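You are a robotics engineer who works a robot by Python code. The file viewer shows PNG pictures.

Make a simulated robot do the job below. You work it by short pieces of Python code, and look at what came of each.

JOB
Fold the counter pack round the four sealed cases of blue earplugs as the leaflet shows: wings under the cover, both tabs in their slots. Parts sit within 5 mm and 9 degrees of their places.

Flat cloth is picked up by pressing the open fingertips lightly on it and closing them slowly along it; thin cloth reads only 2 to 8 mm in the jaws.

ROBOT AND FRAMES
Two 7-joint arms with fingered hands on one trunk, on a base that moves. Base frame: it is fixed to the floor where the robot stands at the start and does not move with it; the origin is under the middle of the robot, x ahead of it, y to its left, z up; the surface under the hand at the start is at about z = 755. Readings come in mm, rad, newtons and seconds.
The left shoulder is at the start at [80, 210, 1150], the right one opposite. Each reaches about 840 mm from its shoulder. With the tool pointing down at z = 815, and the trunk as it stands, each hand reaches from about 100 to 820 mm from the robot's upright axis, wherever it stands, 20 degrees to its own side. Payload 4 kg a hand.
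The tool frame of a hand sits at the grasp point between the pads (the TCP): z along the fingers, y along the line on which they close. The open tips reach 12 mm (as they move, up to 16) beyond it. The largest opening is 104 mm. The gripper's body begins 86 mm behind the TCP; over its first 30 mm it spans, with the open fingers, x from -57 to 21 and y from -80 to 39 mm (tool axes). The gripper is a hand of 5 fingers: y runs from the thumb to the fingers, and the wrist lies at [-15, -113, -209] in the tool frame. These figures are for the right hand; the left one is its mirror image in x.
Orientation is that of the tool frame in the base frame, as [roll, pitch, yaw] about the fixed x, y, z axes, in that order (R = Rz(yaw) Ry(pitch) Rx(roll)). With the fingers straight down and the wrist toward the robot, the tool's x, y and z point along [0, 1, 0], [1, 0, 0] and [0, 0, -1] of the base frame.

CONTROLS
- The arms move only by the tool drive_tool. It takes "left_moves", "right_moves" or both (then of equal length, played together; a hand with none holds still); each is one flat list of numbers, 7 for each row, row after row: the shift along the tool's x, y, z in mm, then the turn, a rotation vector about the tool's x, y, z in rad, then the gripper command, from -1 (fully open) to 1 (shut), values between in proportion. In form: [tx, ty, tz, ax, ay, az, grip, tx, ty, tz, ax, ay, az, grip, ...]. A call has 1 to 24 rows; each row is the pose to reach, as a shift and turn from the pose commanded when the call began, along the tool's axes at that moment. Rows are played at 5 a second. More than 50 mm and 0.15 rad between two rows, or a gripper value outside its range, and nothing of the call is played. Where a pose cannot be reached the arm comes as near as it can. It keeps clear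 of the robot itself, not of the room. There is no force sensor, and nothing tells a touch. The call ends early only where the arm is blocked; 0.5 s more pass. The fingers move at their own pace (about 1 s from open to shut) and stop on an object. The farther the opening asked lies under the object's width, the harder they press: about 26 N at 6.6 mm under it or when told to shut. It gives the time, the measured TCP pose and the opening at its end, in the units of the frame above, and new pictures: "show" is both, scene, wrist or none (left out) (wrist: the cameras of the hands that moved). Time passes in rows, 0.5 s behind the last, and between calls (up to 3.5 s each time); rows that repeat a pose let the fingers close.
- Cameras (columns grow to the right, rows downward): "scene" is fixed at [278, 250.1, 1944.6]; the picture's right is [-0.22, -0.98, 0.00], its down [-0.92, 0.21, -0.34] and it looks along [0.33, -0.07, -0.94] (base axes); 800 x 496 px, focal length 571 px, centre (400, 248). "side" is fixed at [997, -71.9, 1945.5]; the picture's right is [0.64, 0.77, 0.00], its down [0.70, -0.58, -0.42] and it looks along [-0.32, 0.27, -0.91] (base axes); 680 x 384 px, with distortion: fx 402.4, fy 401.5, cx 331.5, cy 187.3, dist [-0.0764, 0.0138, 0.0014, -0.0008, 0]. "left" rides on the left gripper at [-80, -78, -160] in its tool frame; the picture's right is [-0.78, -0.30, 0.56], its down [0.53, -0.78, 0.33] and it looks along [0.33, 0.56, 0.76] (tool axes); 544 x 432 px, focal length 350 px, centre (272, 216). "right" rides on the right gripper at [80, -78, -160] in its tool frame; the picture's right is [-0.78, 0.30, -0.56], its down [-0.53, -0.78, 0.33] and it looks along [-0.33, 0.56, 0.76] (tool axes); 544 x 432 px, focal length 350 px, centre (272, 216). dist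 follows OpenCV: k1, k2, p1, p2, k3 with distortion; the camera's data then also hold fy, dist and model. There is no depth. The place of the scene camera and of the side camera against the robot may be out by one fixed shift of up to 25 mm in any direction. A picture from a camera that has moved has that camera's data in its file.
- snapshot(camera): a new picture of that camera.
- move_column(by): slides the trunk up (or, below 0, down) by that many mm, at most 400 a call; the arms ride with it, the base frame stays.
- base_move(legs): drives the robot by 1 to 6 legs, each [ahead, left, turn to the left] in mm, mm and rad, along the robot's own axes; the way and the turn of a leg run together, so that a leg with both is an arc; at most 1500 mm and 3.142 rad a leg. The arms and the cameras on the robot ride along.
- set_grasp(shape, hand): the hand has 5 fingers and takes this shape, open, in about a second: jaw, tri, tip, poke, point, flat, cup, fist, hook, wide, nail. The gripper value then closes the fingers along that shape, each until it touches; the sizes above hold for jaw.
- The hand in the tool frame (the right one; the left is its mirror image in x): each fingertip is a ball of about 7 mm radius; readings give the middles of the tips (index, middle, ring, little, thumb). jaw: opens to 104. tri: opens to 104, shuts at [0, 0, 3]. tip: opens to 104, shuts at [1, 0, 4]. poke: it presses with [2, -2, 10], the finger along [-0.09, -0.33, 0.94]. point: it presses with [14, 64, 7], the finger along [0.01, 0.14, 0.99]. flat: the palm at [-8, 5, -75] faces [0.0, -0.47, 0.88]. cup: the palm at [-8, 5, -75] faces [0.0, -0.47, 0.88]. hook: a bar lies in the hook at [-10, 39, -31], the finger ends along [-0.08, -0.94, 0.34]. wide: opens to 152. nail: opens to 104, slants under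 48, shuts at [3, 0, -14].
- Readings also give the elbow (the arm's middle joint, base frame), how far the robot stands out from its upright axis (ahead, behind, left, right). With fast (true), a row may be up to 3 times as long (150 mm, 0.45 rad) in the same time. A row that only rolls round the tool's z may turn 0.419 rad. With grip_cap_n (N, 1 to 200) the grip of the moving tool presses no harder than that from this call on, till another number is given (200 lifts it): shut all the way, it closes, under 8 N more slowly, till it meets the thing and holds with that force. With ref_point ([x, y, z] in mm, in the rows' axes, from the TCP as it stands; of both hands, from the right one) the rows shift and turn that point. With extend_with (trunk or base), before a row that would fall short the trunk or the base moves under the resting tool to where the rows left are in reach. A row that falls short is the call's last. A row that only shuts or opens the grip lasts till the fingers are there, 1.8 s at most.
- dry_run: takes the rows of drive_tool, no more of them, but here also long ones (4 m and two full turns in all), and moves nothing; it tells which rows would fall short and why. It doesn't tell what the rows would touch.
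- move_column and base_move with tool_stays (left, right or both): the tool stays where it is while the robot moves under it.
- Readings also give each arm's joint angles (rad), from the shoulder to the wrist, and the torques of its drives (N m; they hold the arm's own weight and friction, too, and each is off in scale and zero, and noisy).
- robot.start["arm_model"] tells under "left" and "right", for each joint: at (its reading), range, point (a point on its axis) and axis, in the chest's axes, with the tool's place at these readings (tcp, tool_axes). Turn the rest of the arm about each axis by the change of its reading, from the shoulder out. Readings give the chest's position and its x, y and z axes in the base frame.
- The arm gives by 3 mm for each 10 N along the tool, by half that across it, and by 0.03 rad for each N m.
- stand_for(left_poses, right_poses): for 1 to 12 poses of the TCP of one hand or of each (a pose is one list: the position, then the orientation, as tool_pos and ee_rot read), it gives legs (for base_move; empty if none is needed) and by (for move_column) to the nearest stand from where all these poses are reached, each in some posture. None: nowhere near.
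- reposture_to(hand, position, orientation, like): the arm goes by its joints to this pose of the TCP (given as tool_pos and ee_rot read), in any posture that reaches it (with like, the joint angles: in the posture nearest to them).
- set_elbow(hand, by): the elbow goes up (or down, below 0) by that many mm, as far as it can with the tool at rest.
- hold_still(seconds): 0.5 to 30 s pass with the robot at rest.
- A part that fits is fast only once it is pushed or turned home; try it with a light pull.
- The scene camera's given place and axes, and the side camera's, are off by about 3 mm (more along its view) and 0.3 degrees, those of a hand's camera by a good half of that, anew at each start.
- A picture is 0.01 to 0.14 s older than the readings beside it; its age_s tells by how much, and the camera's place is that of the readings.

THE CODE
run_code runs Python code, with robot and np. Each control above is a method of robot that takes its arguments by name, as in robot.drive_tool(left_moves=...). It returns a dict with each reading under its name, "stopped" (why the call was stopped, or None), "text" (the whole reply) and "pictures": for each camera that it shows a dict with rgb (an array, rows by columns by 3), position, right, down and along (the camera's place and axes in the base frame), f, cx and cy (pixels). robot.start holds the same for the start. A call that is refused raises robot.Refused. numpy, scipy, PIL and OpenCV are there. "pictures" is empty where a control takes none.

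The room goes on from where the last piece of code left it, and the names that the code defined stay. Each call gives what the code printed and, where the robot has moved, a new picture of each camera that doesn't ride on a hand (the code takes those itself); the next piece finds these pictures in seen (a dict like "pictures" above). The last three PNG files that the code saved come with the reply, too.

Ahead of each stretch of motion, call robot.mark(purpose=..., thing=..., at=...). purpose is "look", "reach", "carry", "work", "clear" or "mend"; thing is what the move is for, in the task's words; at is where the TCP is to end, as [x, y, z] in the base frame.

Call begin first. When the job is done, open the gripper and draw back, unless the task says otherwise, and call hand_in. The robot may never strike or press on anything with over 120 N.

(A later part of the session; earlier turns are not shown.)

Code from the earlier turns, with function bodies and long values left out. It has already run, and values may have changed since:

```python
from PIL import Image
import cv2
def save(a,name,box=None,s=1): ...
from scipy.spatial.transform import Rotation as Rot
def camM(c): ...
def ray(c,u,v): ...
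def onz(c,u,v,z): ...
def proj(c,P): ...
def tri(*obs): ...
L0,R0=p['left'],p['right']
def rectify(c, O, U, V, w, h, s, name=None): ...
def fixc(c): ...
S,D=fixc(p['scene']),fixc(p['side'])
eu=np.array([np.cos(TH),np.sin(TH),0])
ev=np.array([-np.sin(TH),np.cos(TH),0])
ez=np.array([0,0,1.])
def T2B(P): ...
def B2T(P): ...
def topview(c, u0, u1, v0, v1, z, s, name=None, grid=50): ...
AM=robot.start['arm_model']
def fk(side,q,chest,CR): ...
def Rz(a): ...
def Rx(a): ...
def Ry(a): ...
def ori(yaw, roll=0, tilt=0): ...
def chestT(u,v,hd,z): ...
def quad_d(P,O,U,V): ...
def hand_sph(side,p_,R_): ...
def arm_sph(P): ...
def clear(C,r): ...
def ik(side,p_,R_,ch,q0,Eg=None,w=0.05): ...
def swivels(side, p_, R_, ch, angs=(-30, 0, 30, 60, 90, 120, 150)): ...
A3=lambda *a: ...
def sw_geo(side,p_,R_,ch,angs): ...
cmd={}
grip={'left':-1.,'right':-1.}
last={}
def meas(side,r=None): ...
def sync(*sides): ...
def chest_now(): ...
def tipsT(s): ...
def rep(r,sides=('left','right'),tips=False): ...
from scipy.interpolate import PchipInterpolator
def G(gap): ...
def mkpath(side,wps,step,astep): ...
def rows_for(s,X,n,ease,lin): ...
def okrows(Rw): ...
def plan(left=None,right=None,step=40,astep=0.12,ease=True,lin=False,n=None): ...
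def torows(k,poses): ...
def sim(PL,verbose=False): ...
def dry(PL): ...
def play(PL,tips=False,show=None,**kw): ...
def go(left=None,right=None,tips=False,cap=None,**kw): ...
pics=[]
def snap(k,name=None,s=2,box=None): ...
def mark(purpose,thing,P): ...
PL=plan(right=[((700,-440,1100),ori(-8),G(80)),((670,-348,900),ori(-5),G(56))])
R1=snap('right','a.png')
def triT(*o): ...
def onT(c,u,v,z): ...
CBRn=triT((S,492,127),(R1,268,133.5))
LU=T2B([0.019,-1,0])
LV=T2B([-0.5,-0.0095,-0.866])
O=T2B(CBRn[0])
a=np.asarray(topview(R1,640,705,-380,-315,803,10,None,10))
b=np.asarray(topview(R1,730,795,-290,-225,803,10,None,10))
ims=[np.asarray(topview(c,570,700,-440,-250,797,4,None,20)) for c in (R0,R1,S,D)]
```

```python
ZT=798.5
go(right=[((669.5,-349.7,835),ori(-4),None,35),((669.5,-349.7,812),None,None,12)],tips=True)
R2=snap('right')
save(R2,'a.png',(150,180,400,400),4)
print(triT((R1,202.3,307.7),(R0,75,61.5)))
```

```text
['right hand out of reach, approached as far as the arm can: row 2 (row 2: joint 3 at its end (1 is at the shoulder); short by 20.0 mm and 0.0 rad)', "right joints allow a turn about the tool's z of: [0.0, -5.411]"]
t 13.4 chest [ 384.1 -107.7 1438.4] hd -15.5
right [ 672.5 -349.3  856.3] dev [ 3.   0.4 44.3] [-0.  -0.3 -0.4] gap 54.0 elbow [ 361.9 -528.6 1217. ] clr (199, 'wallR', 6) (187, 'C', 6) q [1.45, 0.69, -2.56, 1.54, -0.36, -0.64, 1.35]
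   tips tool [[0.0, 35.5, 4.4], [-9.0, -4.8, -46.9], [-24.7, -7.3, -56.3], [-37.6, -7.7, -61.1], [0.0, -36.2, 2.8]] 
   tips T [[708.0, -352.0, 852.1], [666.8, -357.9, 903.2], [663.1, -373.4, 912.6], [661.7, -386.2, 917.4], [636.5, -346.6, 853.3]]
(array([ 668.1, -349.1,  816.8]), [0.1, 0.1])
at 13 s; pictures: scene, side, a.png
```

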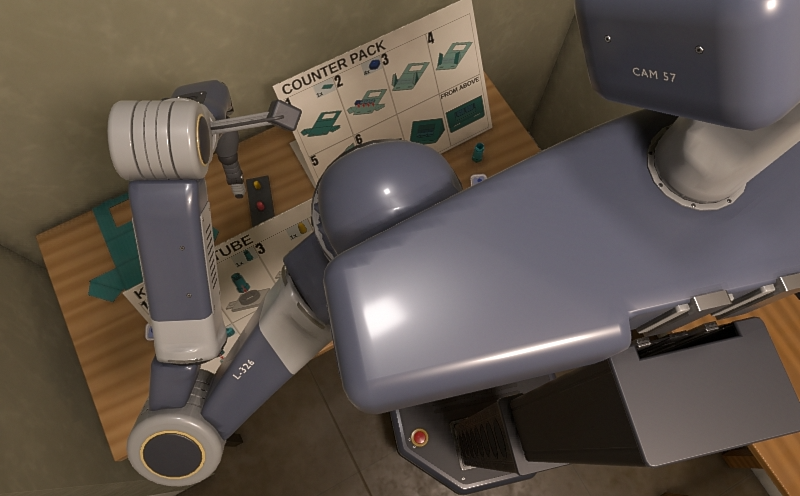

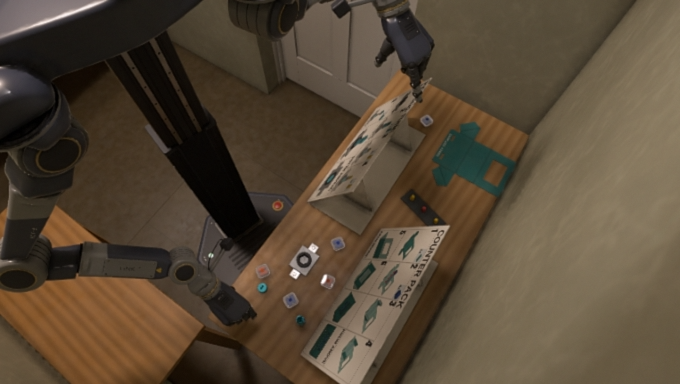

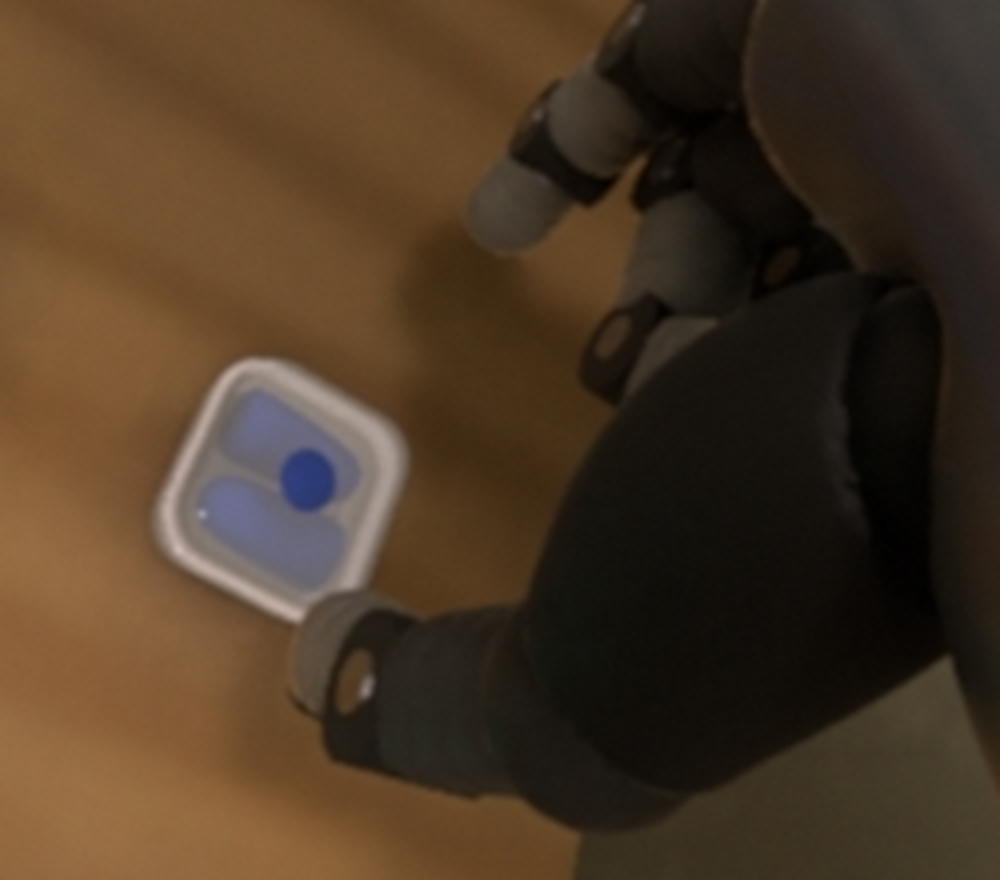

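```python
sync('right')
def postures(side,p_,R_,ch,angs=range(0,181,15),j6s=(-1,)):
    sg=1 if side=='left' else -1
    Sh=ch[0]+ch[1]@np.array([78,210*sg,0]); W=p_+R_@np.array([15*sg,-113,-209]); d=np.linalg.norm(W-Sh); n=(W-Sh)/d
    if d>600: return []
    dn=-ez-n*(-ez@n); dn/=np.linalg.norm(dn); o=np.cross(ez,n)*sg; o/=np.linalg.norm(o)
    rad=np.sqrt(301.5**2-d*d/4); res=[]; lo,hi=np.array(AM[side]['range']).T
    for a in angs:
        E=(Sh+W)/2+rad*(np.cos(np.radians(a))*dn+np.sin(np.radians(a))*o); e=ch[1].T@(E-Sh)
        az=np.arctan2(e[1],e[0])*sg; el=np.arctan2(np.hypot(e[0],e[1]),-e[2])
        for fam in (1,-1):
            q1=az if fam>0 else (az)%(2*np.pi)-np.pi
            if abs(q1)>2.0: continue
            best=None
            for q3 in (-2,2,0):
              for q5 in (-1.2,1.2):
                q,er,P=ik(side,p_,R_,ch,np.array([q1,fam*el,q3,1.2,q5,-0.8,0]),E,0.05)
                if er<3 and np.linalg.norm(P[3]-E)<25 and q[5]*j6s[0]>0: best=(a,fam,q,P); break
              if best: break
            if best: res.append(best)
    return res
def showp(nm,side,p_,R_,ch,**kw):
    print(nm,'hand',clear(*hand_sph(side,p_,R_)))
    for a,fam,q,P in postures(side,p_,R_,ch,**kw): print('   sw',a,np.round(q,2).tolist(),'E',P[3],clear(*arm_sph(P))[:2])
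ch=chest_now()
showp('R C','right',A3(669.5,-349.7,812),ori(-4),ch,angs=(15,30,45,60,75,90))
showp('L B','left',A3(760,-258,812),ori(-25,10),ch,angs=(0,15,30,45,60,75,90))
ch2=chestT(520,240,30,1440)
showp('L #1','left',A3(932,492,814),ori(0,10),ch2,angs=(0,15,30,45,60,75))
showp('R #2','right',A3(932,455,814),ori(90),ch2,angs=(30,45,60,75,90,120))
```

```text
R C hand (168, 'C', 6)
   sw 15 [-0.6, -0.34, 0.27, 1.34, -0.05, -0.38, 0.21] E [ 289.9 -364.7 1162.3] (326, 'C')
   sw 30 [-1.03, -0.4, 0.46, 1.34, -0.24, -0.4, 0.64] E [ 300.4 -416.  1169.3] (313, 'wallR')
   sw 45 [1.69, 0.51, -2.57, 1.34, -0.4, -0.47, 1.12] E [ 332.4 -474.8 1184.4] (254, 'wallR')
   sw 45 [-1.36, -0.48, 0.56, 1.34, -0.38, -0.45, 1.02] E [ 323.1 -462.3 1180.4] (267, 'wallR')
   sw 60 [1.51, 0.57, -2.55, 1.34, -0.46, -0.52, 1.34] E [ 356.5 -500.6 1194.9] (228, 'wallR')
   sw 60 [-1.63, -0.57, 0.59, 1.34, -0.46, -0.52, 1.34] E [ 356.5 -500.6 1194.9] (228, 'wallR')
   sw 75 [1.27, 0.66, -2.56, 1.34, -0.49, -0.59, 1.62] E [ 398.2 -528.2 1211.8] (201, 'wallR')
   sw 75 [-1.87, -0.66, 0.58, 1.34, -0.49, -0.59, 1.61] E [ 397.6 -527.9 1211.6] (201, 'wallR')
L B hand (68, 'C', 7)
   sw 0 [-0.7, 0.11, 0.01, 0.97, -0.42, -0.48, 0.9] E [ 523.2   62.5 1138.1] (115, 'K')
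   sw 15 [0.07, 0.17, -1.0, 0.97, -0.39, -0.53, 1.14] E [ 559.4   82.  1141.1] (103, 'K')
   sw 30 [0.26, 0.29, -1.41, 0.97, -0.35, -0.57, 1.36] E [ 598.2   92.9 1149.9] (91, 'K')
   sw 45 [0.28, 0.41, -1.66, 0.97, -0.29, -0.61, 1.57] E [ 636.8   94.3 1164. ] (79, 'K')
   sw 60 [0.23, 0.53, -1.85, 0.97, -0.22, -0.64, 1.77] E [ 672.8   86.3 1182.4] (71, 'K')
   sw 75 [0.15, 0.64, -2.01, 0.97, -0.15, -0.66, 1.97] E [ 703.7   69.3 1203.9] (66, 'K')
   sw 90 [0.06, 0.75, -2.17, 0.97, -0.07, -0.67, 2.16] E [ 727.2   44.5 1226.9] (72, 'K')
L #1 hand (74, 'K', 0)
   sw 0 [-0.29, 0.32, 0.0, 0.73, 0.6, -0.52, -0.63] E [ 556.   478.8 1149.1] (46, 'K')
   sw 15 [-0.01, 0.34, -0.51, 0.73, 0.7, -0.46, -0.47] E [ 551.5  511.2 1151.8] (57, 'K')
   sw 30 [0.19, 0.4, -0.93, 0.73, 0.8, -0.4, -0.3] E [ 553.7  543.  1159.8] (62, 'K')
   sw 45 [0.28, 0.49, -1.26, 0.73, 0.88, -0.33, -0.13] E [ 562.5  572.1 1172.4] (67, 'K')
   sw 60 [0.32, 0.58, -1.54, 0.73, 0.93, -0.25, 0.08] E [ 577.4  596.3 1188.9] (43, 'wallL')
   sw 75 [0.3, 0.67, -1.77, 0.73, 0.91, -0.18, 0.34] E [ 597.2  614.2 1208.2] (25, 'wallL')
R #2 hand (69, 'Ks1', 8)
   sw 30 [0.21, 0.42, -0.91, 0.73, 1.05, -0.58, -1.08] E [ 803.3  116.4 1161.3] (42, 'K')
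   sw 45 [0.31, 0.5, -1.25, 0.73, 1.23, -0.49, -1.0] E [ 832.4  108.2 1174.2] (66, 'K')
   sw 60 [0.34, 0.59, -1.52, 0.73, 1.43, -0.4, -0.95] E [ 860.6  107.5 1191. ] (91, 'K')
   sw 75 [0.33, 0.69, -1.76, 0.73, 1.67, -0.31, -0.94] E [ 886.1  114.5 1210.6] (111, 'K')
   sw 90 [0.29, 0.78, -1.97, 0.73, 2.0, -0.22, -1.04] E [ 907.   128.7 1231.7] (115, 'wallB')
   sw 120 [0.21, 0.88, -2.24, 0.73, 2.86, -0.13, -1.58] E [ 925.5  157.2 1259.6] (115, 'wallB')
at 13 s; pictures: none, as the robot has not moved
```

```python
print(onT(R2,226.75,300,816))
r=robot.move_column(by=-44); cmd['right']=(cmd['right'][0]-A3(0,0,44),cmd['right'][1]); rep(r,tips=False); sync()
R3=snap('right'); save(R3,'a.png',(170,160,420,380),4)
print(tipsT('right')[[0,4]])
```

```text
[ 667.3 -349.3  816. ]
t 14.6 chest [ 384.4 -106.7 1395.2] hd -15.5
left [ 761.3  171.8 1260.4] dev [  3.3  -0.3 -43.7] [ 0.   0.1 -0. ] gap 103.9 elbow [ 473.   343.4 1263.4] clr (301, 'K', 6) (236, 'K', 6) q [-1.2, -1.16, 2.24, 2.29, 1.52, -1.7, 0.18]
right [ 672.  -348.7  812.3] dev [-0.5  0.7  0. ] [-0.1  0.   0.1] gap 54.0 elbow [ 363.7 -528.6 1174.1] clr (200, 'wallR', 6) (167, 'C', 6) q [1.45, 0.68, -2.56, 1.53, -0.36, -0.64, 1.35]
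[[ 707.4 -351.3  808.1]
 [ 635.9 -345.9  809.3]]
at 15 s; pictures: scene, side, a.png
```

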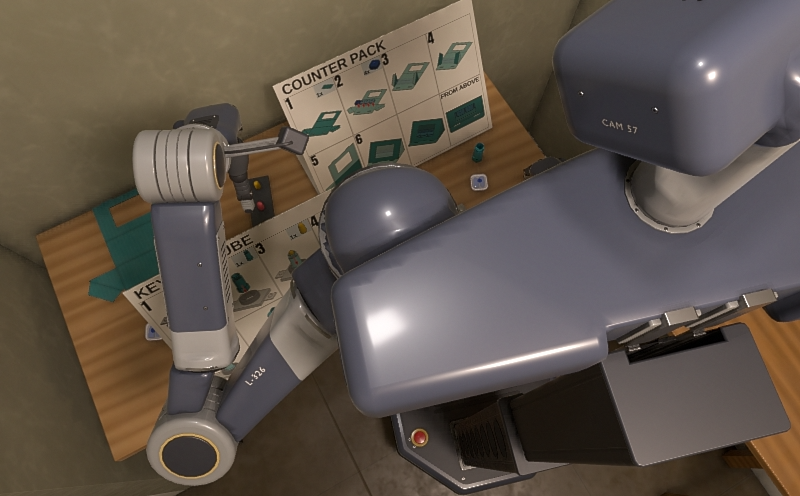

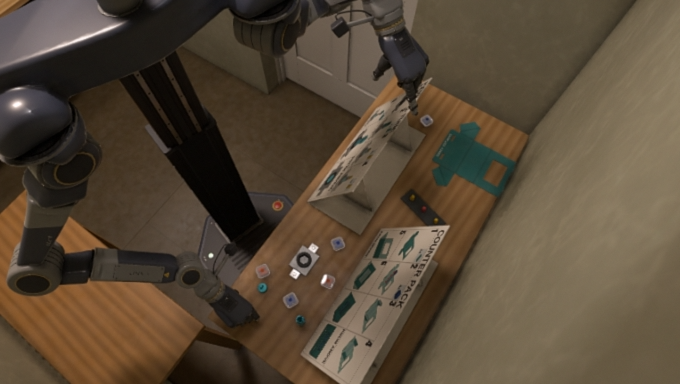

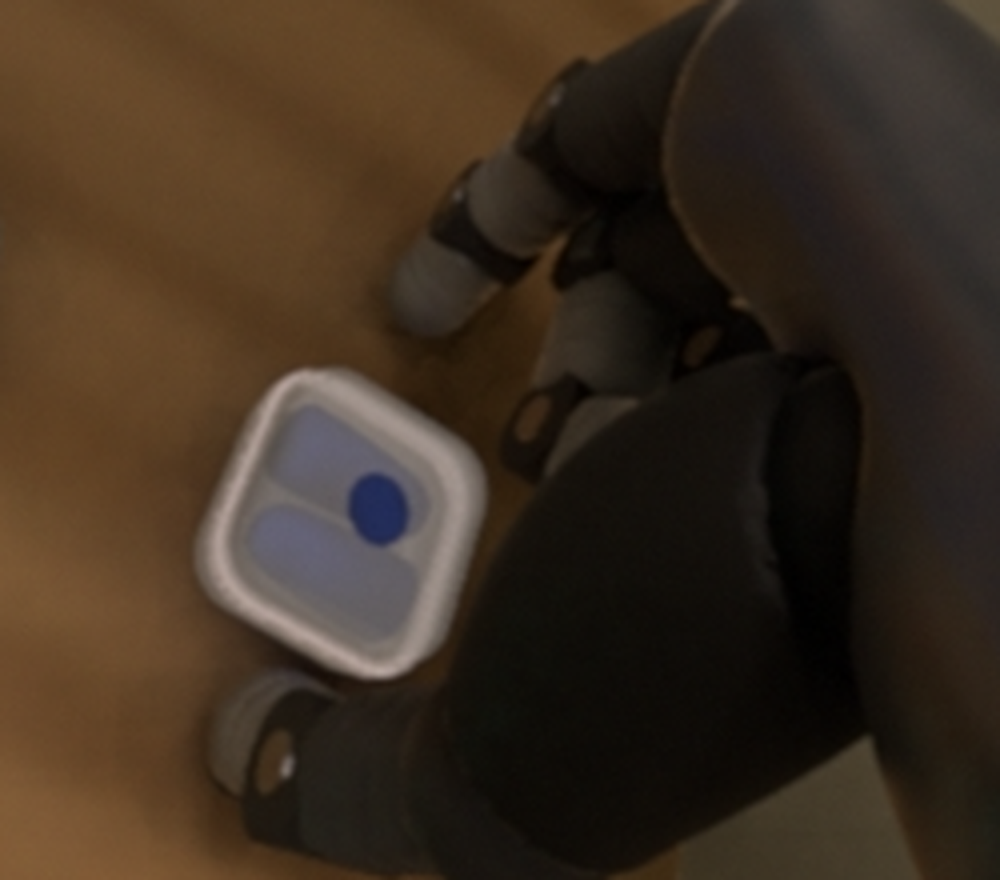

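```python
print(triT((R1,202.3,307.7),(R2,226.75,300),(R3,170+379/4,160+509/4)),triT((R0,75,61.5),(R1,202.3,307.7),(R2,226.75,300),(R3,170+379/4,160+509/4)))
print(proj(R3,T2B(tipsT('right')[[0,4]]))*4-A3(680,640))
def setg(side,g,cap=None,tips=True):
    return play({side:[(cmd[side][0],cmd[side][1],g)]},tips,**({'grip_cap_n':cap} if cap else {}))
setg('right',1.0,10)
R4=snap('right'); save(R4,'a.png',(170,160,420,380),4)
```

```text
(array([ 667.7, -349.1,  816.9]), [0.5, 0.6, 0.2]) (array([ 667.6, -349.1,  817.1]), [0.1, 0.4, 0.7, 0.2])
[[422.5 286. ]
 [260.1 748. ]]
["right joints allow a turn about the tool's z of: [0.0, -5.411]"]
t 16.3 chest [ 384.6 -106.7 1395.1] hd -15.5
right [ 672.1 -348.8  812. ] dev [ 0.1 -0.1 -0.3] [ 0.   0.1 -0. ] gap 30.6 elbow [ 363.7 -528.6 1174.1] clr (200, 'wallR', 6) (166, 'C', 6) q [1.45, 0.68, -2.56, 1.53, -0.36, -0.64, 1.35]
   tips tool [[0.0, 18.7, 4.1], [-8.6, -3.1, -52.0], [-24.3, -6.4, -59.8], [-36.5, -6.7, -65.3], [-0.5, -25.0, 2.9]] 
   tips T [[690.7, -350.2, 808.0], [668.1, -357.1, 864.0], [663.6, -372.5, 871.8], [662.4, -384.6, 877.3], [647.1, -347.4, 809.0]]
at 16 s; pictures: scene, side, a.png
```

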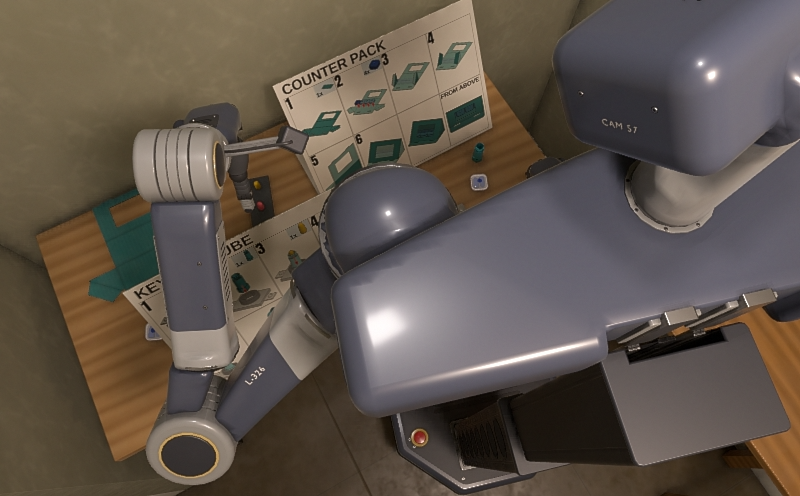

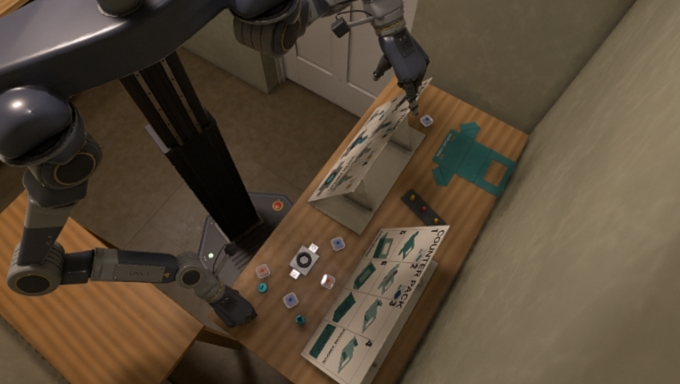

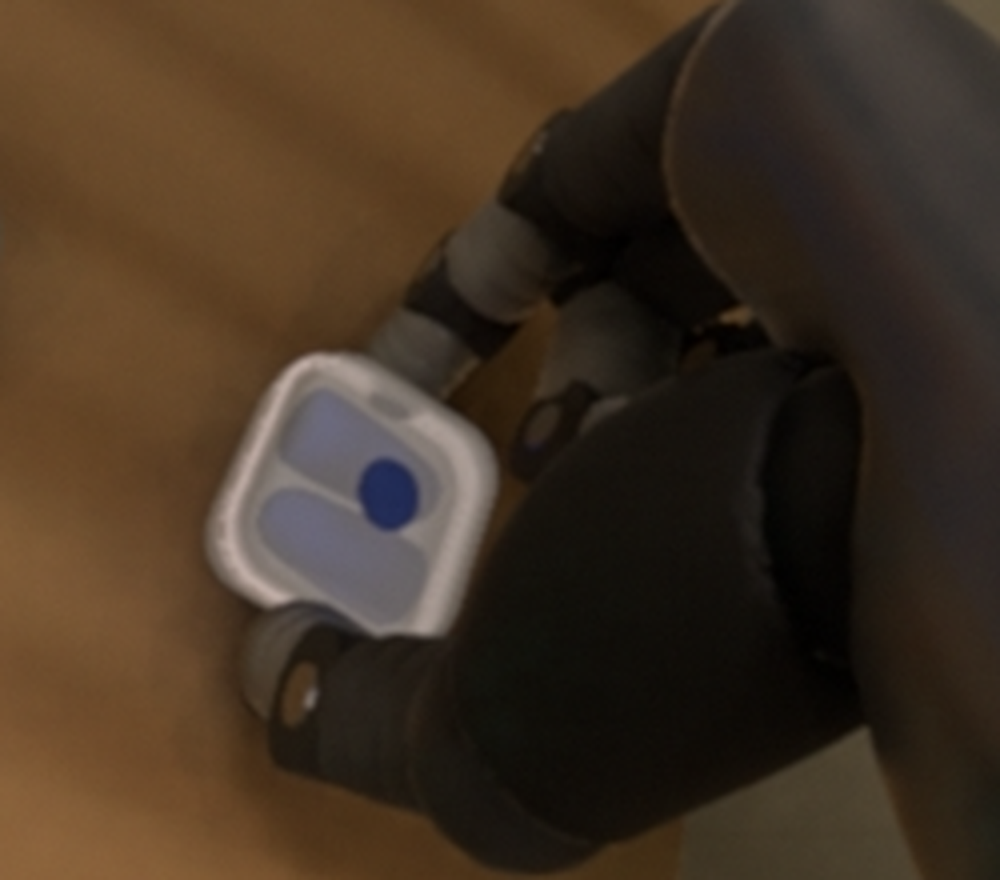

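```python
sealC=onT(R4,170+388/4,160+494/4,817); pR,RR=meas('right'); inR=(sealC-pR)@RR; print(sealC,inR)
topview(R4,640,700,-380,-320,812,10,'a.png',10)
ch=chest_now()
def Rb(x,y,z): return A3(*(ch[0][:2]+ch[1][:2,:2]@A3(x,y)),z)
PLr=plan(right=[((675,-349,860),None,None,25),(Rb(450,-270,1120),ori(25))]); sim(PLr); dry(PLr)
PLl=plan(left=[((745,-120,1130),ori(-20,5),G(80)),((760,-258,890),ori(-25,10),G(56),40),((760,-258,812),ori(-25,10),G(56),40)]); sim(PLl,True); dry(PLl)
def jsim(side,q1):
    q0=np.array(last['r'][side+'_joint angles'])
    for t in np.linspace(0,1,9):
        p_,R_,P,_=fk(side,q0+t*(np.array(q1)-q0),*chest_now()); print(p_,'tiltdeg %.0f'%np.degrees(np.arccos(-R_[2,2])),P[3],clear(*arm_sph(P)),clear(*hand_sph(side,p_,R_)))
showp('L B','left',A3(760,-258,890),ori(-25,10),ch,angs=(0,15,30,45))
```

```text
[ 670.2 -349.8  817. ] [-1.2 -1.8 -5. ]
sim right 10 rows arm (99, 'wallR', 6, 6) hand (173, 'C', 6, 0) err 0.2 elbow [ 375.5 -627.9 1424.4] [1.33, 1.65, -1.89, 1.82, 1.8, -0.63, -0.37]
right hand would fall short: row 9 (row 9: the arm would meet the robot's body; short by 39.0 mm and 0.087 rad; another posture of the arm reaches the last pose; with extend_with the robot looks for a place from which the rows are in reach)
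right fingertips at the last pose, as now bent (base frame): [[864.0, -257.0, 1116.0], [854.0, -278.0, 1172.0], [861.0, -293.0, 1180.0], [868.0, -301.0, 1185.0], [831.0, -286.0, 1117.0]]
0 [ 758.7  143.9 1255.7] [ 493.5  343.2 1261.7] (283, 'K', 6) (232, 'K', 7) 0.0 [-1.27, -1.15, 2.23, 2.35, 1.49, -1.71, 0.29]
1 [ 755.9  111.9 1248.6] [ 516.1  344.3 1262.1] (265, 'K', 6) (224, 'K', 7) 0.0 [-1.36, -1.15, 2.2, 2.42, 1.44, -1.71, 0.43]
2 [ 753.    76.9 1238.7] [ 548.4  342.8 1263. ] (241, 'K', 6) (214, 'K', 7) 0.0 [-1.48, -1.15, 2.15, 2.49, 1.35, -1.72, 0.59]
3 [ 750.3   40.1 1225.7] [ 589.3  335.4 1264.5] (213, 'K', 6) (201, 'K', 7) 0.0 [-1.64, -1.15, 2.05, 2.54, 1.21, -1.73, 0.77]
4 [ 747.9    2.7 1209.6] [ 634.3  318.2 1264.2] (185, 'K', 6) (184, 'K', 7) 0.0 [-1.82, -1.14, 1.91, 2.56, 1.03, -1.74, 0.94]
5 [ 746.   -34.1 1190.5] [ 646.1  315.6 1270.9] (185, 'K', 6) (165, 'K', 7) 14.0 [-1.87, -1.15, 1.69, 2.56, 0.85, -1.6, 1.06]
6 [ 744.9  -69.4 1168.8] [ 551.1  166.5 1111. ] (159, 'K', 6) (149, 'K', 7) 28.6 [-1.87, -0.33, 1.57, 2.54, 0.18, -1.82, 0.5]
7 [ 744.6 -101.9 1145.1] [ 484.1    7.2 1103.9] (215, 'K', 6) (139, 'K', 7) 0.2 [-1.5, 0.27, 1.16, 2.41, -0.32, -1.84, 0.03]
8 [ 745.5 -131.4 1119.6] [ 487.8   46.  1097.2] (208, 'K', 6) (135, 'K', 7) 0.0 [-1.61, 0.15, 1.15, 2.32, -0.27, -1.72, 0.24]
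9 [ 747.7 -161.7 1088.2] [ 496.6   74.  1095.1] (195, 'K', 10) (138, 'K', 7) 0.0 [-1.68, 0.05, 1.12, 2.21, -0.23, -1.59, 0.4]
10 [ 750.8 -191.3 1051.7] [ 502.3   87.  1095. ] (180, 'K', 11) (145, 'K', 5) 0.0 [-1.71, 0.01, 1.09, 2.07, -0.22, -1.45, 0.5]
11 [ 754.1 -217.6 1012.5] [ 503.6   89.2 1095.1] (165, 'K', 11) (156, 'K', 5) 0.0 [-1.73, 0.01, 1.07, 1.92, -0.22, -1.3, 0.56]
12 [ 757.  -238.2  972.7] [ 502.    85.5 1095. ] (154, 'K', 11) (152, 'C', 7) 0.0 [-1.74, 0.02, 1.06, 1.77, -0.22, -1.15, 0.59]
13 [ 759.  -251.8  934.3] [ 499.6   80.2 1095. ] (145, 'K', 11) (131, 'C', 7) 0.0 [-1.73, 0.04, 1.06, 1.63, -0.24, -1.01, 0.61]
14 [ 759.9 -257.7  899. ] [ 498.    76.8 1095. ] (136, 'K', 11) (112, 'C', 7) 0.0 [-1.72, 0.05, 1.07, 1.5, -0.25, -0.89, 0.63]
15 [ 760.  -258.   867.1] [ 497.    74.5 1095.1] (128, 'K', 11) (96, 'C', 7) 0.0 [-1.72, 0.06, 1.07, 1.39, -0.28, -0.79, 0.65]
16 [ 760.  -258.1  837.6] [ 494.    67.1 1095.4] (121, 'K', 11) (81, 'C', 7) 0.0 [-1.69, 0.08, 1.08, 1.28, -0.31, -0.68, 0.65]
17 [ 760. -258.  812.] [ 490.5   56.4 1096.1] (118, 'K', 11) (68, 'C', 7) 0.0 [-1.66, 0.12, 1.1, 1.18, -0.34, -0.59, 0.64]
sim left 18 rows arm (118, 'K', 11, 17) hand (68, 'C', 7, 17) err 28.6 elbow [ 490.5   56.4 1096.1] [-1.66, 0.12, 1.1, 1.18, -0.34, -0.59, 0.64]
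left hand would fall short: row 4, 5, 6, 7, 8, 9, 10, 11, 12, 13, 14, 15, 16, 17, 18 (row 4: the arm would meet the robot's body; short by 21.0 mm and 0.0 rad; another posture of the arm reaches the last pose; with extend_with the robot looks for a place from which the rows are in reach)
left fingertips at the last pose, as now bent (base frame): [[858.0, -55.0, 810.0], [801.0, -27.0, 857.0], [799.0, -10.0, 862.0], [800.0, 2.0, 867.0], [742.0, -35.0, 810.0]]
L B hand (107, 'C', 7)
   sw 0 [-0.72, 0.03, 0.02, 1.47, -0.25, -0.87, 0.69] E [ 509.1   84.6 1094.7] (129, 'K')
   sw 15 [0.63, 0.18, -1.52, 1.47, -0.19, -0.91, 0.91] E [ 558.4  111.8 1099.8] (112, 'K')
   sw 30 [0.61, 0.35, -1.69, 1.47, -0.13, -0.94, 1.13] E [ 610.3  128.3 1114.7] (92, 'K')
   sw 45 [0.53, 0.53, -1.82, 1.47, -0.06, -0.96, 1.34] E [ 661.3  133.1 1138.4] (76, 'K')
at 16 s; pictures: scene, side, a.png
```

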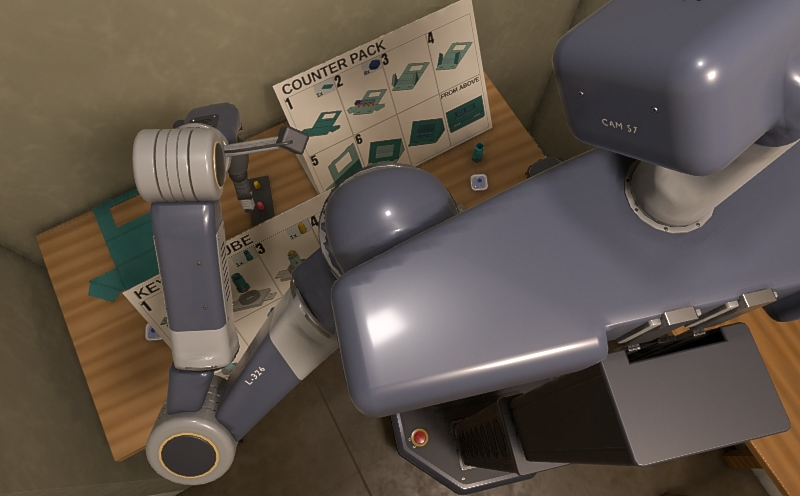

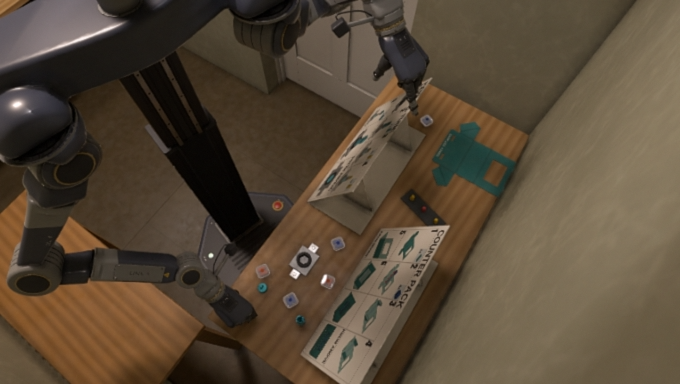

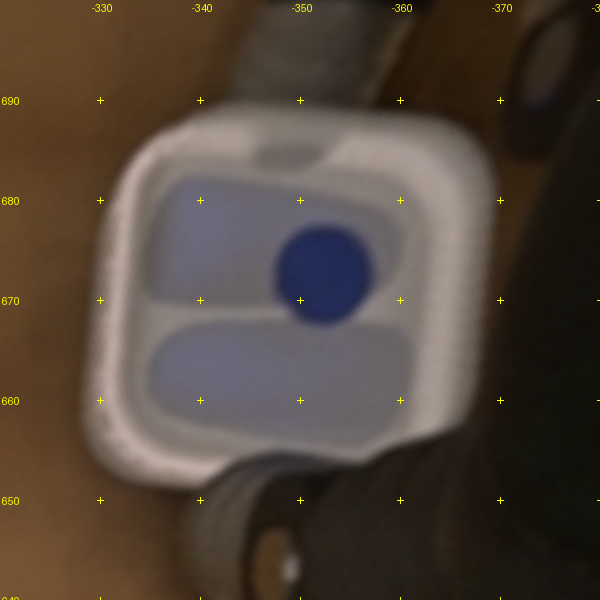

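```python
for a,fam,q,P in postures('left',A3(757,-258,920),ori(-25,10),ch,angs=(0,15,30)):
    print(a,np.round(q,2).tolist()); jsim('left',q)
PLr=plan(right=[((676,-350,860),None,None,25),((740,-490,990),ori(10))]); sim(PLr); dry(PLr)
```

```text
0 [-0.73, 0.02, 0.02, 1.57, -0.24, -0.97, 0.67]
[ 760.   171.  1260.1] tiltdeg 0 [ 474.2  342.2 1264.4] (300, 'K', 6) (236, 'K', 6)
[ 778.2  181.1 1192.1] tiltdeg 10 [ 458.9  319.3 1229.9] (277, 'K', 10) (163, 'K', 7)
[ 783.4  172.2 1111.7] tiltdeg 18 [ 448.4  292.1 1198.8] (219, 'K', 12) (80, 'K', 7)
[ 777.7  139.2 1031.6] tiltdeg 24 [ 443.3  261.5 1171. ] (146, 'K', 13) (10, 'K', 7)
[766.3  83.4 963.2] tiltdeg 27 [ 444.1  228.2 1146.8] (81, 'K', 13) (-18, 'K', 4)
[755.6   9.7 915. ] tiltdeg 28 [ 451.1  193.1 1126.5] (39, 'K', 13) (-34, 'K', 3)
[750.2 -75.5 891.2] tiltdeg 24 [ 464.4  157.  1110.6] (29, 'K', 13) (2, 'K', 2)
[ 751.7 -166.4  893.1] tiltdeg 18 [ 483.8  120.6 1099.7] (83, 'K', 13) (81, 'K', 0)
[ 757. -258.  920.] tiltdeg 10 [ 509.1   84.9 1094.7] (139, 'K', 11) (125, 'C', 7)
15 [0.64, 0.19, -1.53, 1.57, -0.17, -1.01, 0.89]
[ 760.   171.  1260.1] tiltdeg 0 [ 474.2  342.2 1264.4] (300, 'K', 6) (236, 'K', 6)
[ 735.   181.3 1148.8] tiltdeg 20 [ 417.4  304.3 1227.9] (268, 'K', 12) (109, 'K', 7)
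[ 693.9  138.7 1044.4] tiltdeg 36 [ 381.3  254.4 1195.3] (170, 'K', 13) (22, 'K', 6)
[660.2  49.4 971.1] tiltdeg 48 [ 368.5  200.8 1165.5] (102, 'K', 13) (6, 'K', 6)
[649.5 -59.8 937.8] tiltdeg 54 [ 379.   151.1 1138.7] (71, 'K', 13) (-2, 'K', 7)
[ 662.6 -159.2  934.9] tiltdeg 52 [ 410.1  112.5 1116.3] (62, 'K', 13) (60, 'K', 0)
[ 691.3 -229.8  942.7] tiltdeg 43 [ 456.4   91.3 1100.9] (103, 'K', 13) (101, 'K', 0)
[ 726.  -263.7  942.1] tiltdeg 28 [ 510.    91.3 1095. ] (133, 'K', 11) (145, 'K', 0)
[ 757. -258.  920.] tiltdeg 10 [ 560.7  113.2 1100.3] (120, 'K', 10) (125, 'C', 7)
30 [0.61, 0.37, -1.69, 1.57, -0.1, -1.03, 1.1]
[ 760.   171.  1260.1] tiltdeg 0 [ 474.2  342.2 1264.4] (300, 'K', 6) (236, 'K', 6)
[ 733.6  168.7 1145. ] tiltdeg 22 [ 419.3  301.1 1222.5] (262, 'K', 12) (103, 'K', 7)
[ 694.9  108.3 1044.2] tiltdeg 41 [ 387.4  247.8 1185.7] (161, 'K', 13) (19, 'K', 6)
[667.1   2.9 983.1] tiltdeg 54 [ 381.4  191.7 1153.1] (93, 'K', 13) (4, 'K', 6)
[ 661.1 -114.5  965.8] tiltdeg 59 [ 401.   141.4 1125.5] (66, 'K', 13) (36, 'K', 5)
[ 673.5 -212.8  974.7] tiltdeg 57 [ 442.7  105.1 1105.1] (79, 'K', 13) (77, 'K', 0)
[ 696.6 -274.5  982.3] tiltdeg 46 [ 499.5   89.6 1095.3] (128, 'K', 12) (134, 'K', 0)
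[ 726.  -292.   966.7] tiltdeg 29 [ 560.8   98.5 1098.7] (126, 'K', 10) (158, 'C', 7)
[ 757. -258.  920.] tiltdeg 10 [ 614.8  130.7 1116.7] (99, 'K', 10) (125, 'C', 7)
sim right 8 rows arm (100, 'wallR', 6, 6) hand (173, 'C', 6, 0) err 0.0 elbow [ 453.4 -625.5 1419.8] [1.09, 1.6, -2.41, 1.73, 0.48, -0.18, 1.15]
every row is in reach
right fingertips at the last pose, as now bent (base frame): [[862.0, -266.0, 986.0], [846.0, -283.0, 1042.0], [849.0, -299.0, 1050.0], [854.0, -309.0, 1055.0], [822.0, -284.0, 987.0]]
at 16 s; pictures: scene, side
```

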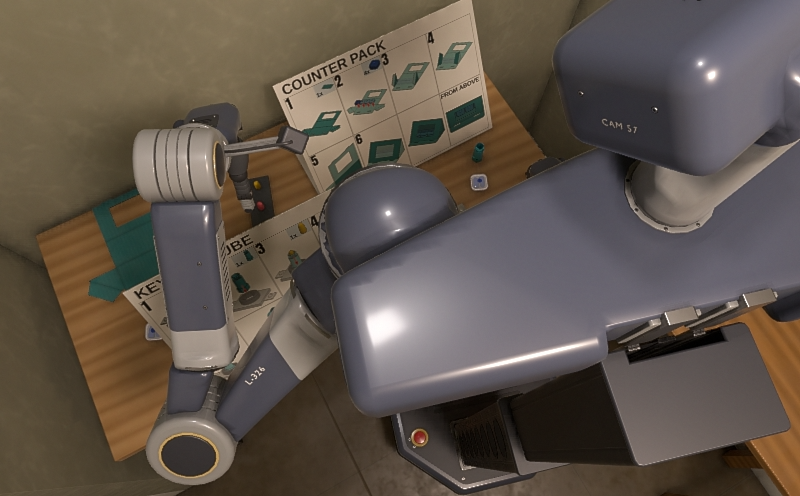

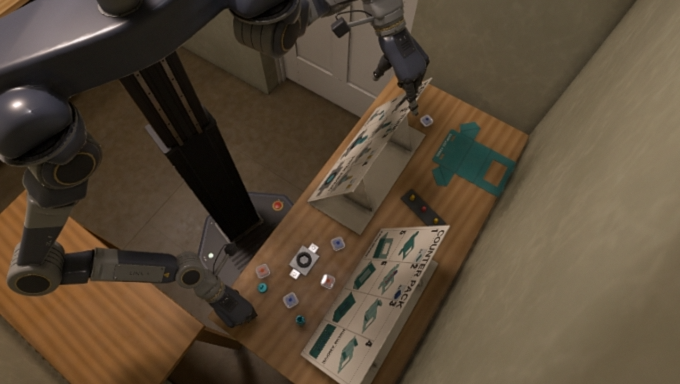

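```python
mark('carry','blue earplug case',(931,455,814))
play(PLr)
ch=chest_now()
for tgt,o in ((A3(800,-170,1130),ori(-25,10,-15)),(A3(790,-200,1150),ori(-25,10,-20))):
  for a,fam,q,P in postures('left',tgt,o,ch,angs=(0,15)):
    print(a,np.round(q,2).tolist()); jsim('left',q)
```

```text
["right joints allow a turn about the tool's z of: [2.793, -6.283]"]
t 18.5 chest [ 384.5 -108.1 1392.7] hd -15.5
right [ 739.6 -491.   990.4] dev [-0.4 -1.   0.4] [ 0.1  0.3 -0.3] gap 28.6 elbow [ 447.3 -627.4 1415.7] clr (101, 'wallR', 6) (208, 'wallR', 0) q [1.11, 1.6, -2.39, 1.75, 0.6, -0.2, 1.01]
0 [-0.45, 0.01, 0.04, 2.24, -0.06, -1.33, 0.27]
code18:11: RuntimeWarning: invalid value encountered in arccos
  p_,R_,P,_=fk(side,q0+t*(np.array(q1)-q0),*chest_now()); print(p_,'tiltdeg %.0f'%np.degrees(np.arccos(-R_[2,2])),P[3],clear(*arm_sph(P)),clear(*hand_sph(side,p_,R_)))
[ 758.7  170.7 1261.2] tiltdeg nan [ 474.4  342.6 1265.5] (301, 'K', 6) (237, 'K', 6)
[ 754.1  172.1 1193.8] tiltdeg 8 [ 450.   317.9 1230.7] (288, 'K', 10) (165, 'K', 7)
[ 744.   153.  1131.6] tiltdeg 14 [ 432.4  287.7 1199.3] (250, 'K', 12) (97, 'K', 7)
[ 734.8  114.8 1081.7] tiltdeg 19 [ 422.6  253.8 1171.2] (207, 'K', 13) (43, 'K', 7)
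[ 731.8   62.4 1049.4] tiltdeg 21 [ 421.3  217.7 1146.6] (174, 'K', 13) (9, 'K', 7)
[ 738.     1.8 1037.6] tiltdeg 20 [ 429.   181.1 1125.9] (158, 'K', 13) (-3, 'K', 7)
[ 753.6  -60.5 1047.6] tiltdeg 17 [ 445.5  145.4 1109.5] (160, 'K', 13) (21, 'K', 7)
[ 776.  -119.1 1079. ] tiltdeg 15 [ 470.6  112.4 1098.1] (173, 'K', 12) (89, 'K', 5)
[ 800. -170. 1130.] tiltdeg 18 [ 503.3   83.6 1092.5] (183, 'K', 10) (158, 'K', 5)
15 [1.05, 0.24, -1.58, 2.24, 0.0, -1.34, 0.51]
[ 758.7  170.7 1261.2] tiltdeg nan [ 474.4  342.6 1265.5] (301, 'K', 6) (237, 'K', 6)
[ 711.4  170.5 1153. ] tiltdeg 19 [ 405.4  298.5 1226.9] (281, 'K', 12) (117, 'K', 7)
[ 666.1  113.6 1075.5] tiltdeg 34 [ 363.7  238.1 1192.6] (210, 'K', 13) (59, 'K', 7)
[ 650.7   23.3 1041.6] tiltdeg 44 [ 352.5  174.1 1161.4] (167, 'K', 13) (50, 'K', 7)
[ 669.8  -67.  1048.5] tiltdeg 48 [ 370.3  118.9 1133.8] (150, 'K', 13) (36, 'K', 7)
[ 709.6 -134.3 1080.9] tiltdeg 46 [ 410.8   82.9 1111.3] (157, 'K', 13) (69, 'K', 7)
[ 751.8 -171.5 1117.4] tiltdeg 38 [ 463.6   73.7 1096.7] (176, 'K', 12) (119, 'K', 5)
[ 783.9 -182.  1138.1] tiltdeg 27 [ 515.2   93.2 1092.8] (174, 'K', 10) (154, 'K', 5)
[ 800. -170. 1130.] tiltdeg 18 [ 551.8  137.1 1101.1] (153, 'K', 6) (158, 'K', 5)
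15 [1.05, 0.24, -1.58, 2.24, 0.0, -1.34, 0.51]
[ 758.7  170.7 1261.2] tiltdeg nan [ 474.4  342.6 1265.5] (301, 'K', 6) (237, 'K', 6)
[ 711.4  170.5 1153. ] tiltdeg 19 [ 405.4  298.5 1226.9] (281, 'K', 12) (117, 'K', 7)
[ 666.1  113.6 1075.5] tiltdeg 34 [ 363.7  238.1 1192.6] (210, 'K', 13) (59, 'K', 7)
[ 650.7   23.3 1041.6] tiltdeg 44 [ 352.5  174.1 1161.4] (167, 'K', 13) (50, 'K', 7)
[ 669.8  -67.  1048.5] tiltdeg 48 [ 370.3  118.9 1133.8] (150, 'K', 13) (36, 'K', 7)
[ 709.6 -134.3 1080.9] tiltdeg 46 [ 410.8   82.9 1111.3] (157, 'K', 13) (69, 'K', 7)
[ 751.8 -171.5 1117.4] tiltdeg 38 [ 463.6   73.7 1096.7] (176, 'K', 12) (119, 'K', 5)
[ 783.9 -182.  1138.1] tiltdeg 27 [ 515.2   93.2 1092.8] (174, 'K', 10) (154, 'K', 5)
[ 800. -170. 1130.] tiltdeg 18 [ 551.8  137.1 1101.1] (153, 'K', 6) (158, 'K', 5)
0 [-0.59, 0.03, 0.02, 2.25, -0.21, -1.29, 0.38]
[ 758.7  170.7 1261.2] tiltdeg nan [ 474.4  342.6 1265.5] (301, 'K', 6) (237, 'K', 6)
[ 758.6  170.1 1193.7] tiltdeg 8 [ 454.5  318.7 1230.2] (285, 'K', 10) (165, 'K', 7)
[ 752.   149.1 1131. ] tiltdeg 13 [ 440.4  289.8 1198.3] (247, 'K', 12) (98, 'K', 7)
[ 745.   109.  1080.7] tiltdeg 17 [ 433.   257.3 1169.9] (204, 'K', 13) (44, 'K', 7)
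[ 742.4   54.1 1048.7] tiltdeg 19 [ 433.   222.3 1145.1] (173, 'K', 13) (10, 'K', 7)
[ 747.1  -10.1 1038.5] tiltdeg 17 [ 440.6  186.  1124.4] (160, 'K', 13) (1, 'K', 7)
[ 759.2  -77.5 1052.1] tiltdeg 15 [ 455.9  149.6 1108.2] (165, 'K', 13) (39, 'K', 7)
[ 775.5 -142.4 1089.9] tiltdeg 15 [ 478.8  114.3 1097.2] (183, 'K', 12) (113, 'K', 5)
[ 790. -200. 1150.] tiltdeg 22 [ 508.7   81.4 1092.3] (187, 'K', 6) (188, 'K', 5)
15 [0.82, 0.24, -1.5, 2.25, -0.16, -1.33, 0.62]
[ 758.7  170.7 1261.2] tiltdeg nan [ 474.4  342.6 1265.5] (301, 'K', 6) (237, 'K', 6)
[ 717.3  170.  1154.2] tiltdeg 18 [ 412.2  301.5 1226.7] (280, 'K', 12) (119, 'K', 7)
[ 674.3  116.4 1074.9] tiltdeg 32 [ 373.8  246.4 1192.2] (209, 'K', 13) (54, 'K', 7)
[ 655.5   29.4 1036.5] tiltdeg 41 [ 362.3  187.5 1161. ] (166, 'K', 13) (44, 'K', 7)
[ 667.9  -61.7 1038.4] tiltdeg 45 [ 376.9  134.8 1133.4] (150, 'K', 13) (33, 'K', 7)
[ 701.8 -134.4 1068.4] tiltdeg 42 [ 413.5   97.3 1111.1] (160, 'K', 13) (70, 'K', 7)
[ 741.  -179.9 1108.7] tiltdeg 35 [ 464.5   81.9 1096.7] (183, 'K', 12) (126, 'K', 5)
[ 772.7 -200.2 1140.9] tiltdeg 26 [ 519.1   92.2 1092.7] (178, 'K', 6) (170, 'K', 5)
[ 790. -200. 1150.] tiltdeg 22 [ 565.2  126.6 1101. ] (142, 'K', 6) (188, 'K', 5)
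at 19 s; pictures: scene, side
```

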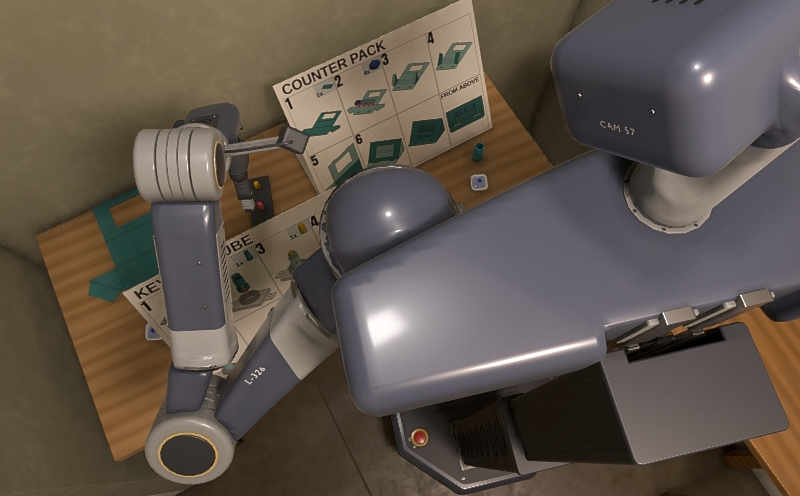

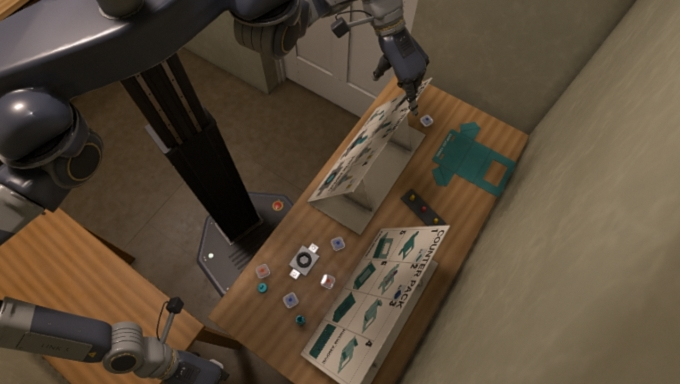

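```python
R5=snap('right'); save(R5,'a.png',(170,160,420,380),4)
for mid in ([((900,40,1150),ori(-20,5,-15),G(90)),((850,-150,1080),ori(-25,10,-10),G(70))],
            [((880,100,1170),ori(-25,5,-20),G(90)),((830,-100,1110),ori(-35,10,-20),G(70))],
            [((850,60,1160),ori(-40,0,-30),G(90)),((790,-170,1090),ori(-40,10,-25),G(70))]):
    PLl=plan(left=mid+[((760,-258,890),ori(-25,10),G(56),40),((760,-258,812),ori(-25,10),G(56),40)]); sim(PLl); dry(PLl)
```

```text
sim left 21 rows arm (120, 'K', 11, 20) hand (68, 'C', 7, 20) err 14.7 elbow [ 483.3   50.6 1094.8] [-1.77, 0.14, 1.25, 1.19, -0.34, -0.59, 0.59]
left hand would fall short: row 11, 12, 13, 14, 15 (row 11: joint 1 at its end (1 is at the shoulder); short by 23.0 mm and 0.017 rad; another posture of the arm reaches the last pose; with extend_with the robot looks for a place from which the rows are in reach)
left fingertips at the last pose, as now bent (base frame): [[858.0, -55.0, 810.0], [801.0, -27.0, 857.0], [799.0, -10.0, 862.0], [800.0, 2.0, 867.0], [742.0, -35.0, 810.0]]
sim left 21 rows arm (113, 'K', 11, 20) hand (68, 'C', 7, 20) err 0.0 elbow [ 501.3   66.5 1092.5] [-1.4, 0.08, 0.77, 1.19, -0.33, -0.61, 0.71]
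every row is in reach
left fingertips at the last pose, as now bent (base frame): [[858.0, -55.0, 810.0], [801.0, -27.0, 857.0], [799.0, -10.0, 862.0], [800.0, 2.0, 867.0], [742.0, -35.0, 810.0]]
sim left 22 rows arm (109, 'K', 11, 21) hand (68, 'C', 7, 21) err 0.0 elbow [ 511.    73.8 1092.1] [-0.91, 0.06, 0.23, 1.19, -0.32, -0.62, 0.77]
every row is in reach
left fingertips at the last pose, as now bent (base frame): [[858.0, -55.0, 810.0], [801.0, -27.0, 857.0], [799.0, -10.0, 862.0], [800.0, 2.0, 867.0], [742.0, -35.0, 810.0]]
at 19 s; pictures: scene, side, a.png
```

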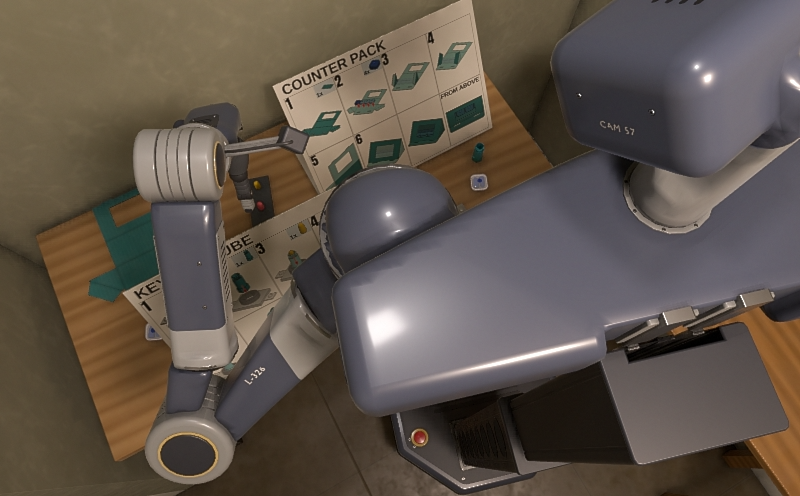

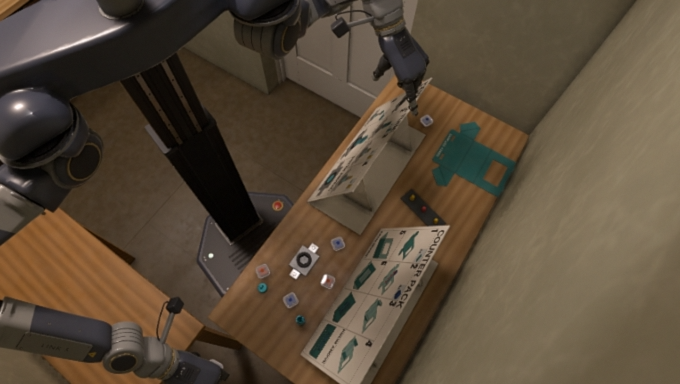

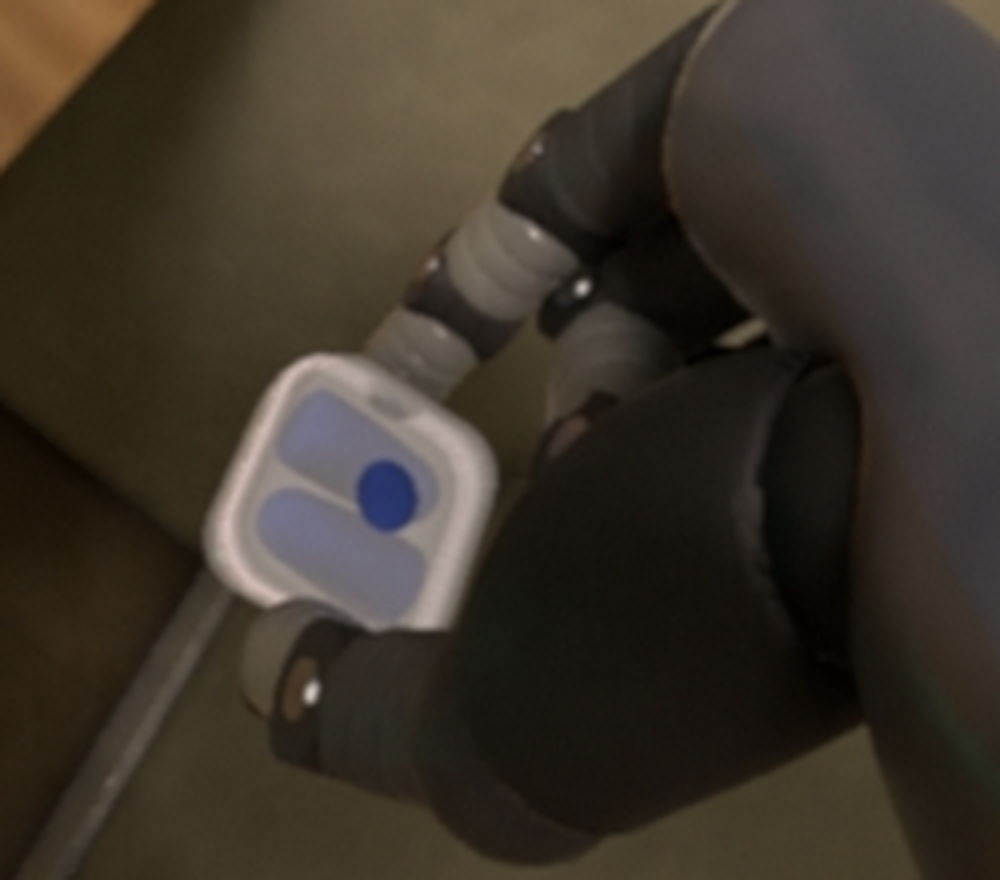

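```python
Bc=onT(R1,830.5/6,900/6,817); print(Bc)
def fell(r): return 'out of reach' in r['text'] or 'fell short' in r['text']
mark('reach','blue earplug case',(Bc[0],Bc[1],812))
PLl=plan(left=[((850,60,1160),ori(-40,0,-30),G(90)),((790,-170,1090),ori(-40,10,-25),G(70)),((Bc[0],Bc[1]+5,875),ori(-25,10),G(58),40)]); sim(PLl)
play(PLl,tips=True)
L1=snap('left','a.png')
topview(L1,730,795,-290,-225,812,10,'b.png',10)
```

```text
[ 757.8 -259.5  817. ]
sim left 21 rows arm (125, 'K', 11, 20) hand (77, 'K', 10, 9) err 0.0 elbow [ 506.    87.  1092.6] [-0.88, 0.01, 0.18, 1.45, -0.25, -0.83, 0.7]
["left joints allow a turn about the tool's z of: [3.316, -2.618]"]
t 23.9 chest [ 385.2 -108.3 1395.1] hd -15.5
left [ 757.9 -255.9  874.9] dev [ 0.1 -1.5 -0.1] [ 0.1 -0.   0.1] gap 57.8 elbow [ 506.7   91.5 1095.8] clr (127, 'K', 11) (101, 'C', 7) q [-0.71, 0.01, 0.0, 1.44, -0.27, -0.83, 0.72]
   tips tool [[-0.7, 35.9, 4.0], [9.6, -4.8, -47.4], [24.7, -7.2, -55.0], [36.1, -8.5, -62.4], [0.2, -37.2, 3.1]] 
   tips T [[789.9, -272.3, 871.1], [761.0, -238.0, 920.0], [765.6, -222.3, 924.9], [769.7, -210.4, 930.2], [724.0, -240.6, 871.8]]
at 24 s; pictures: scene, side, a.png, b.png
```

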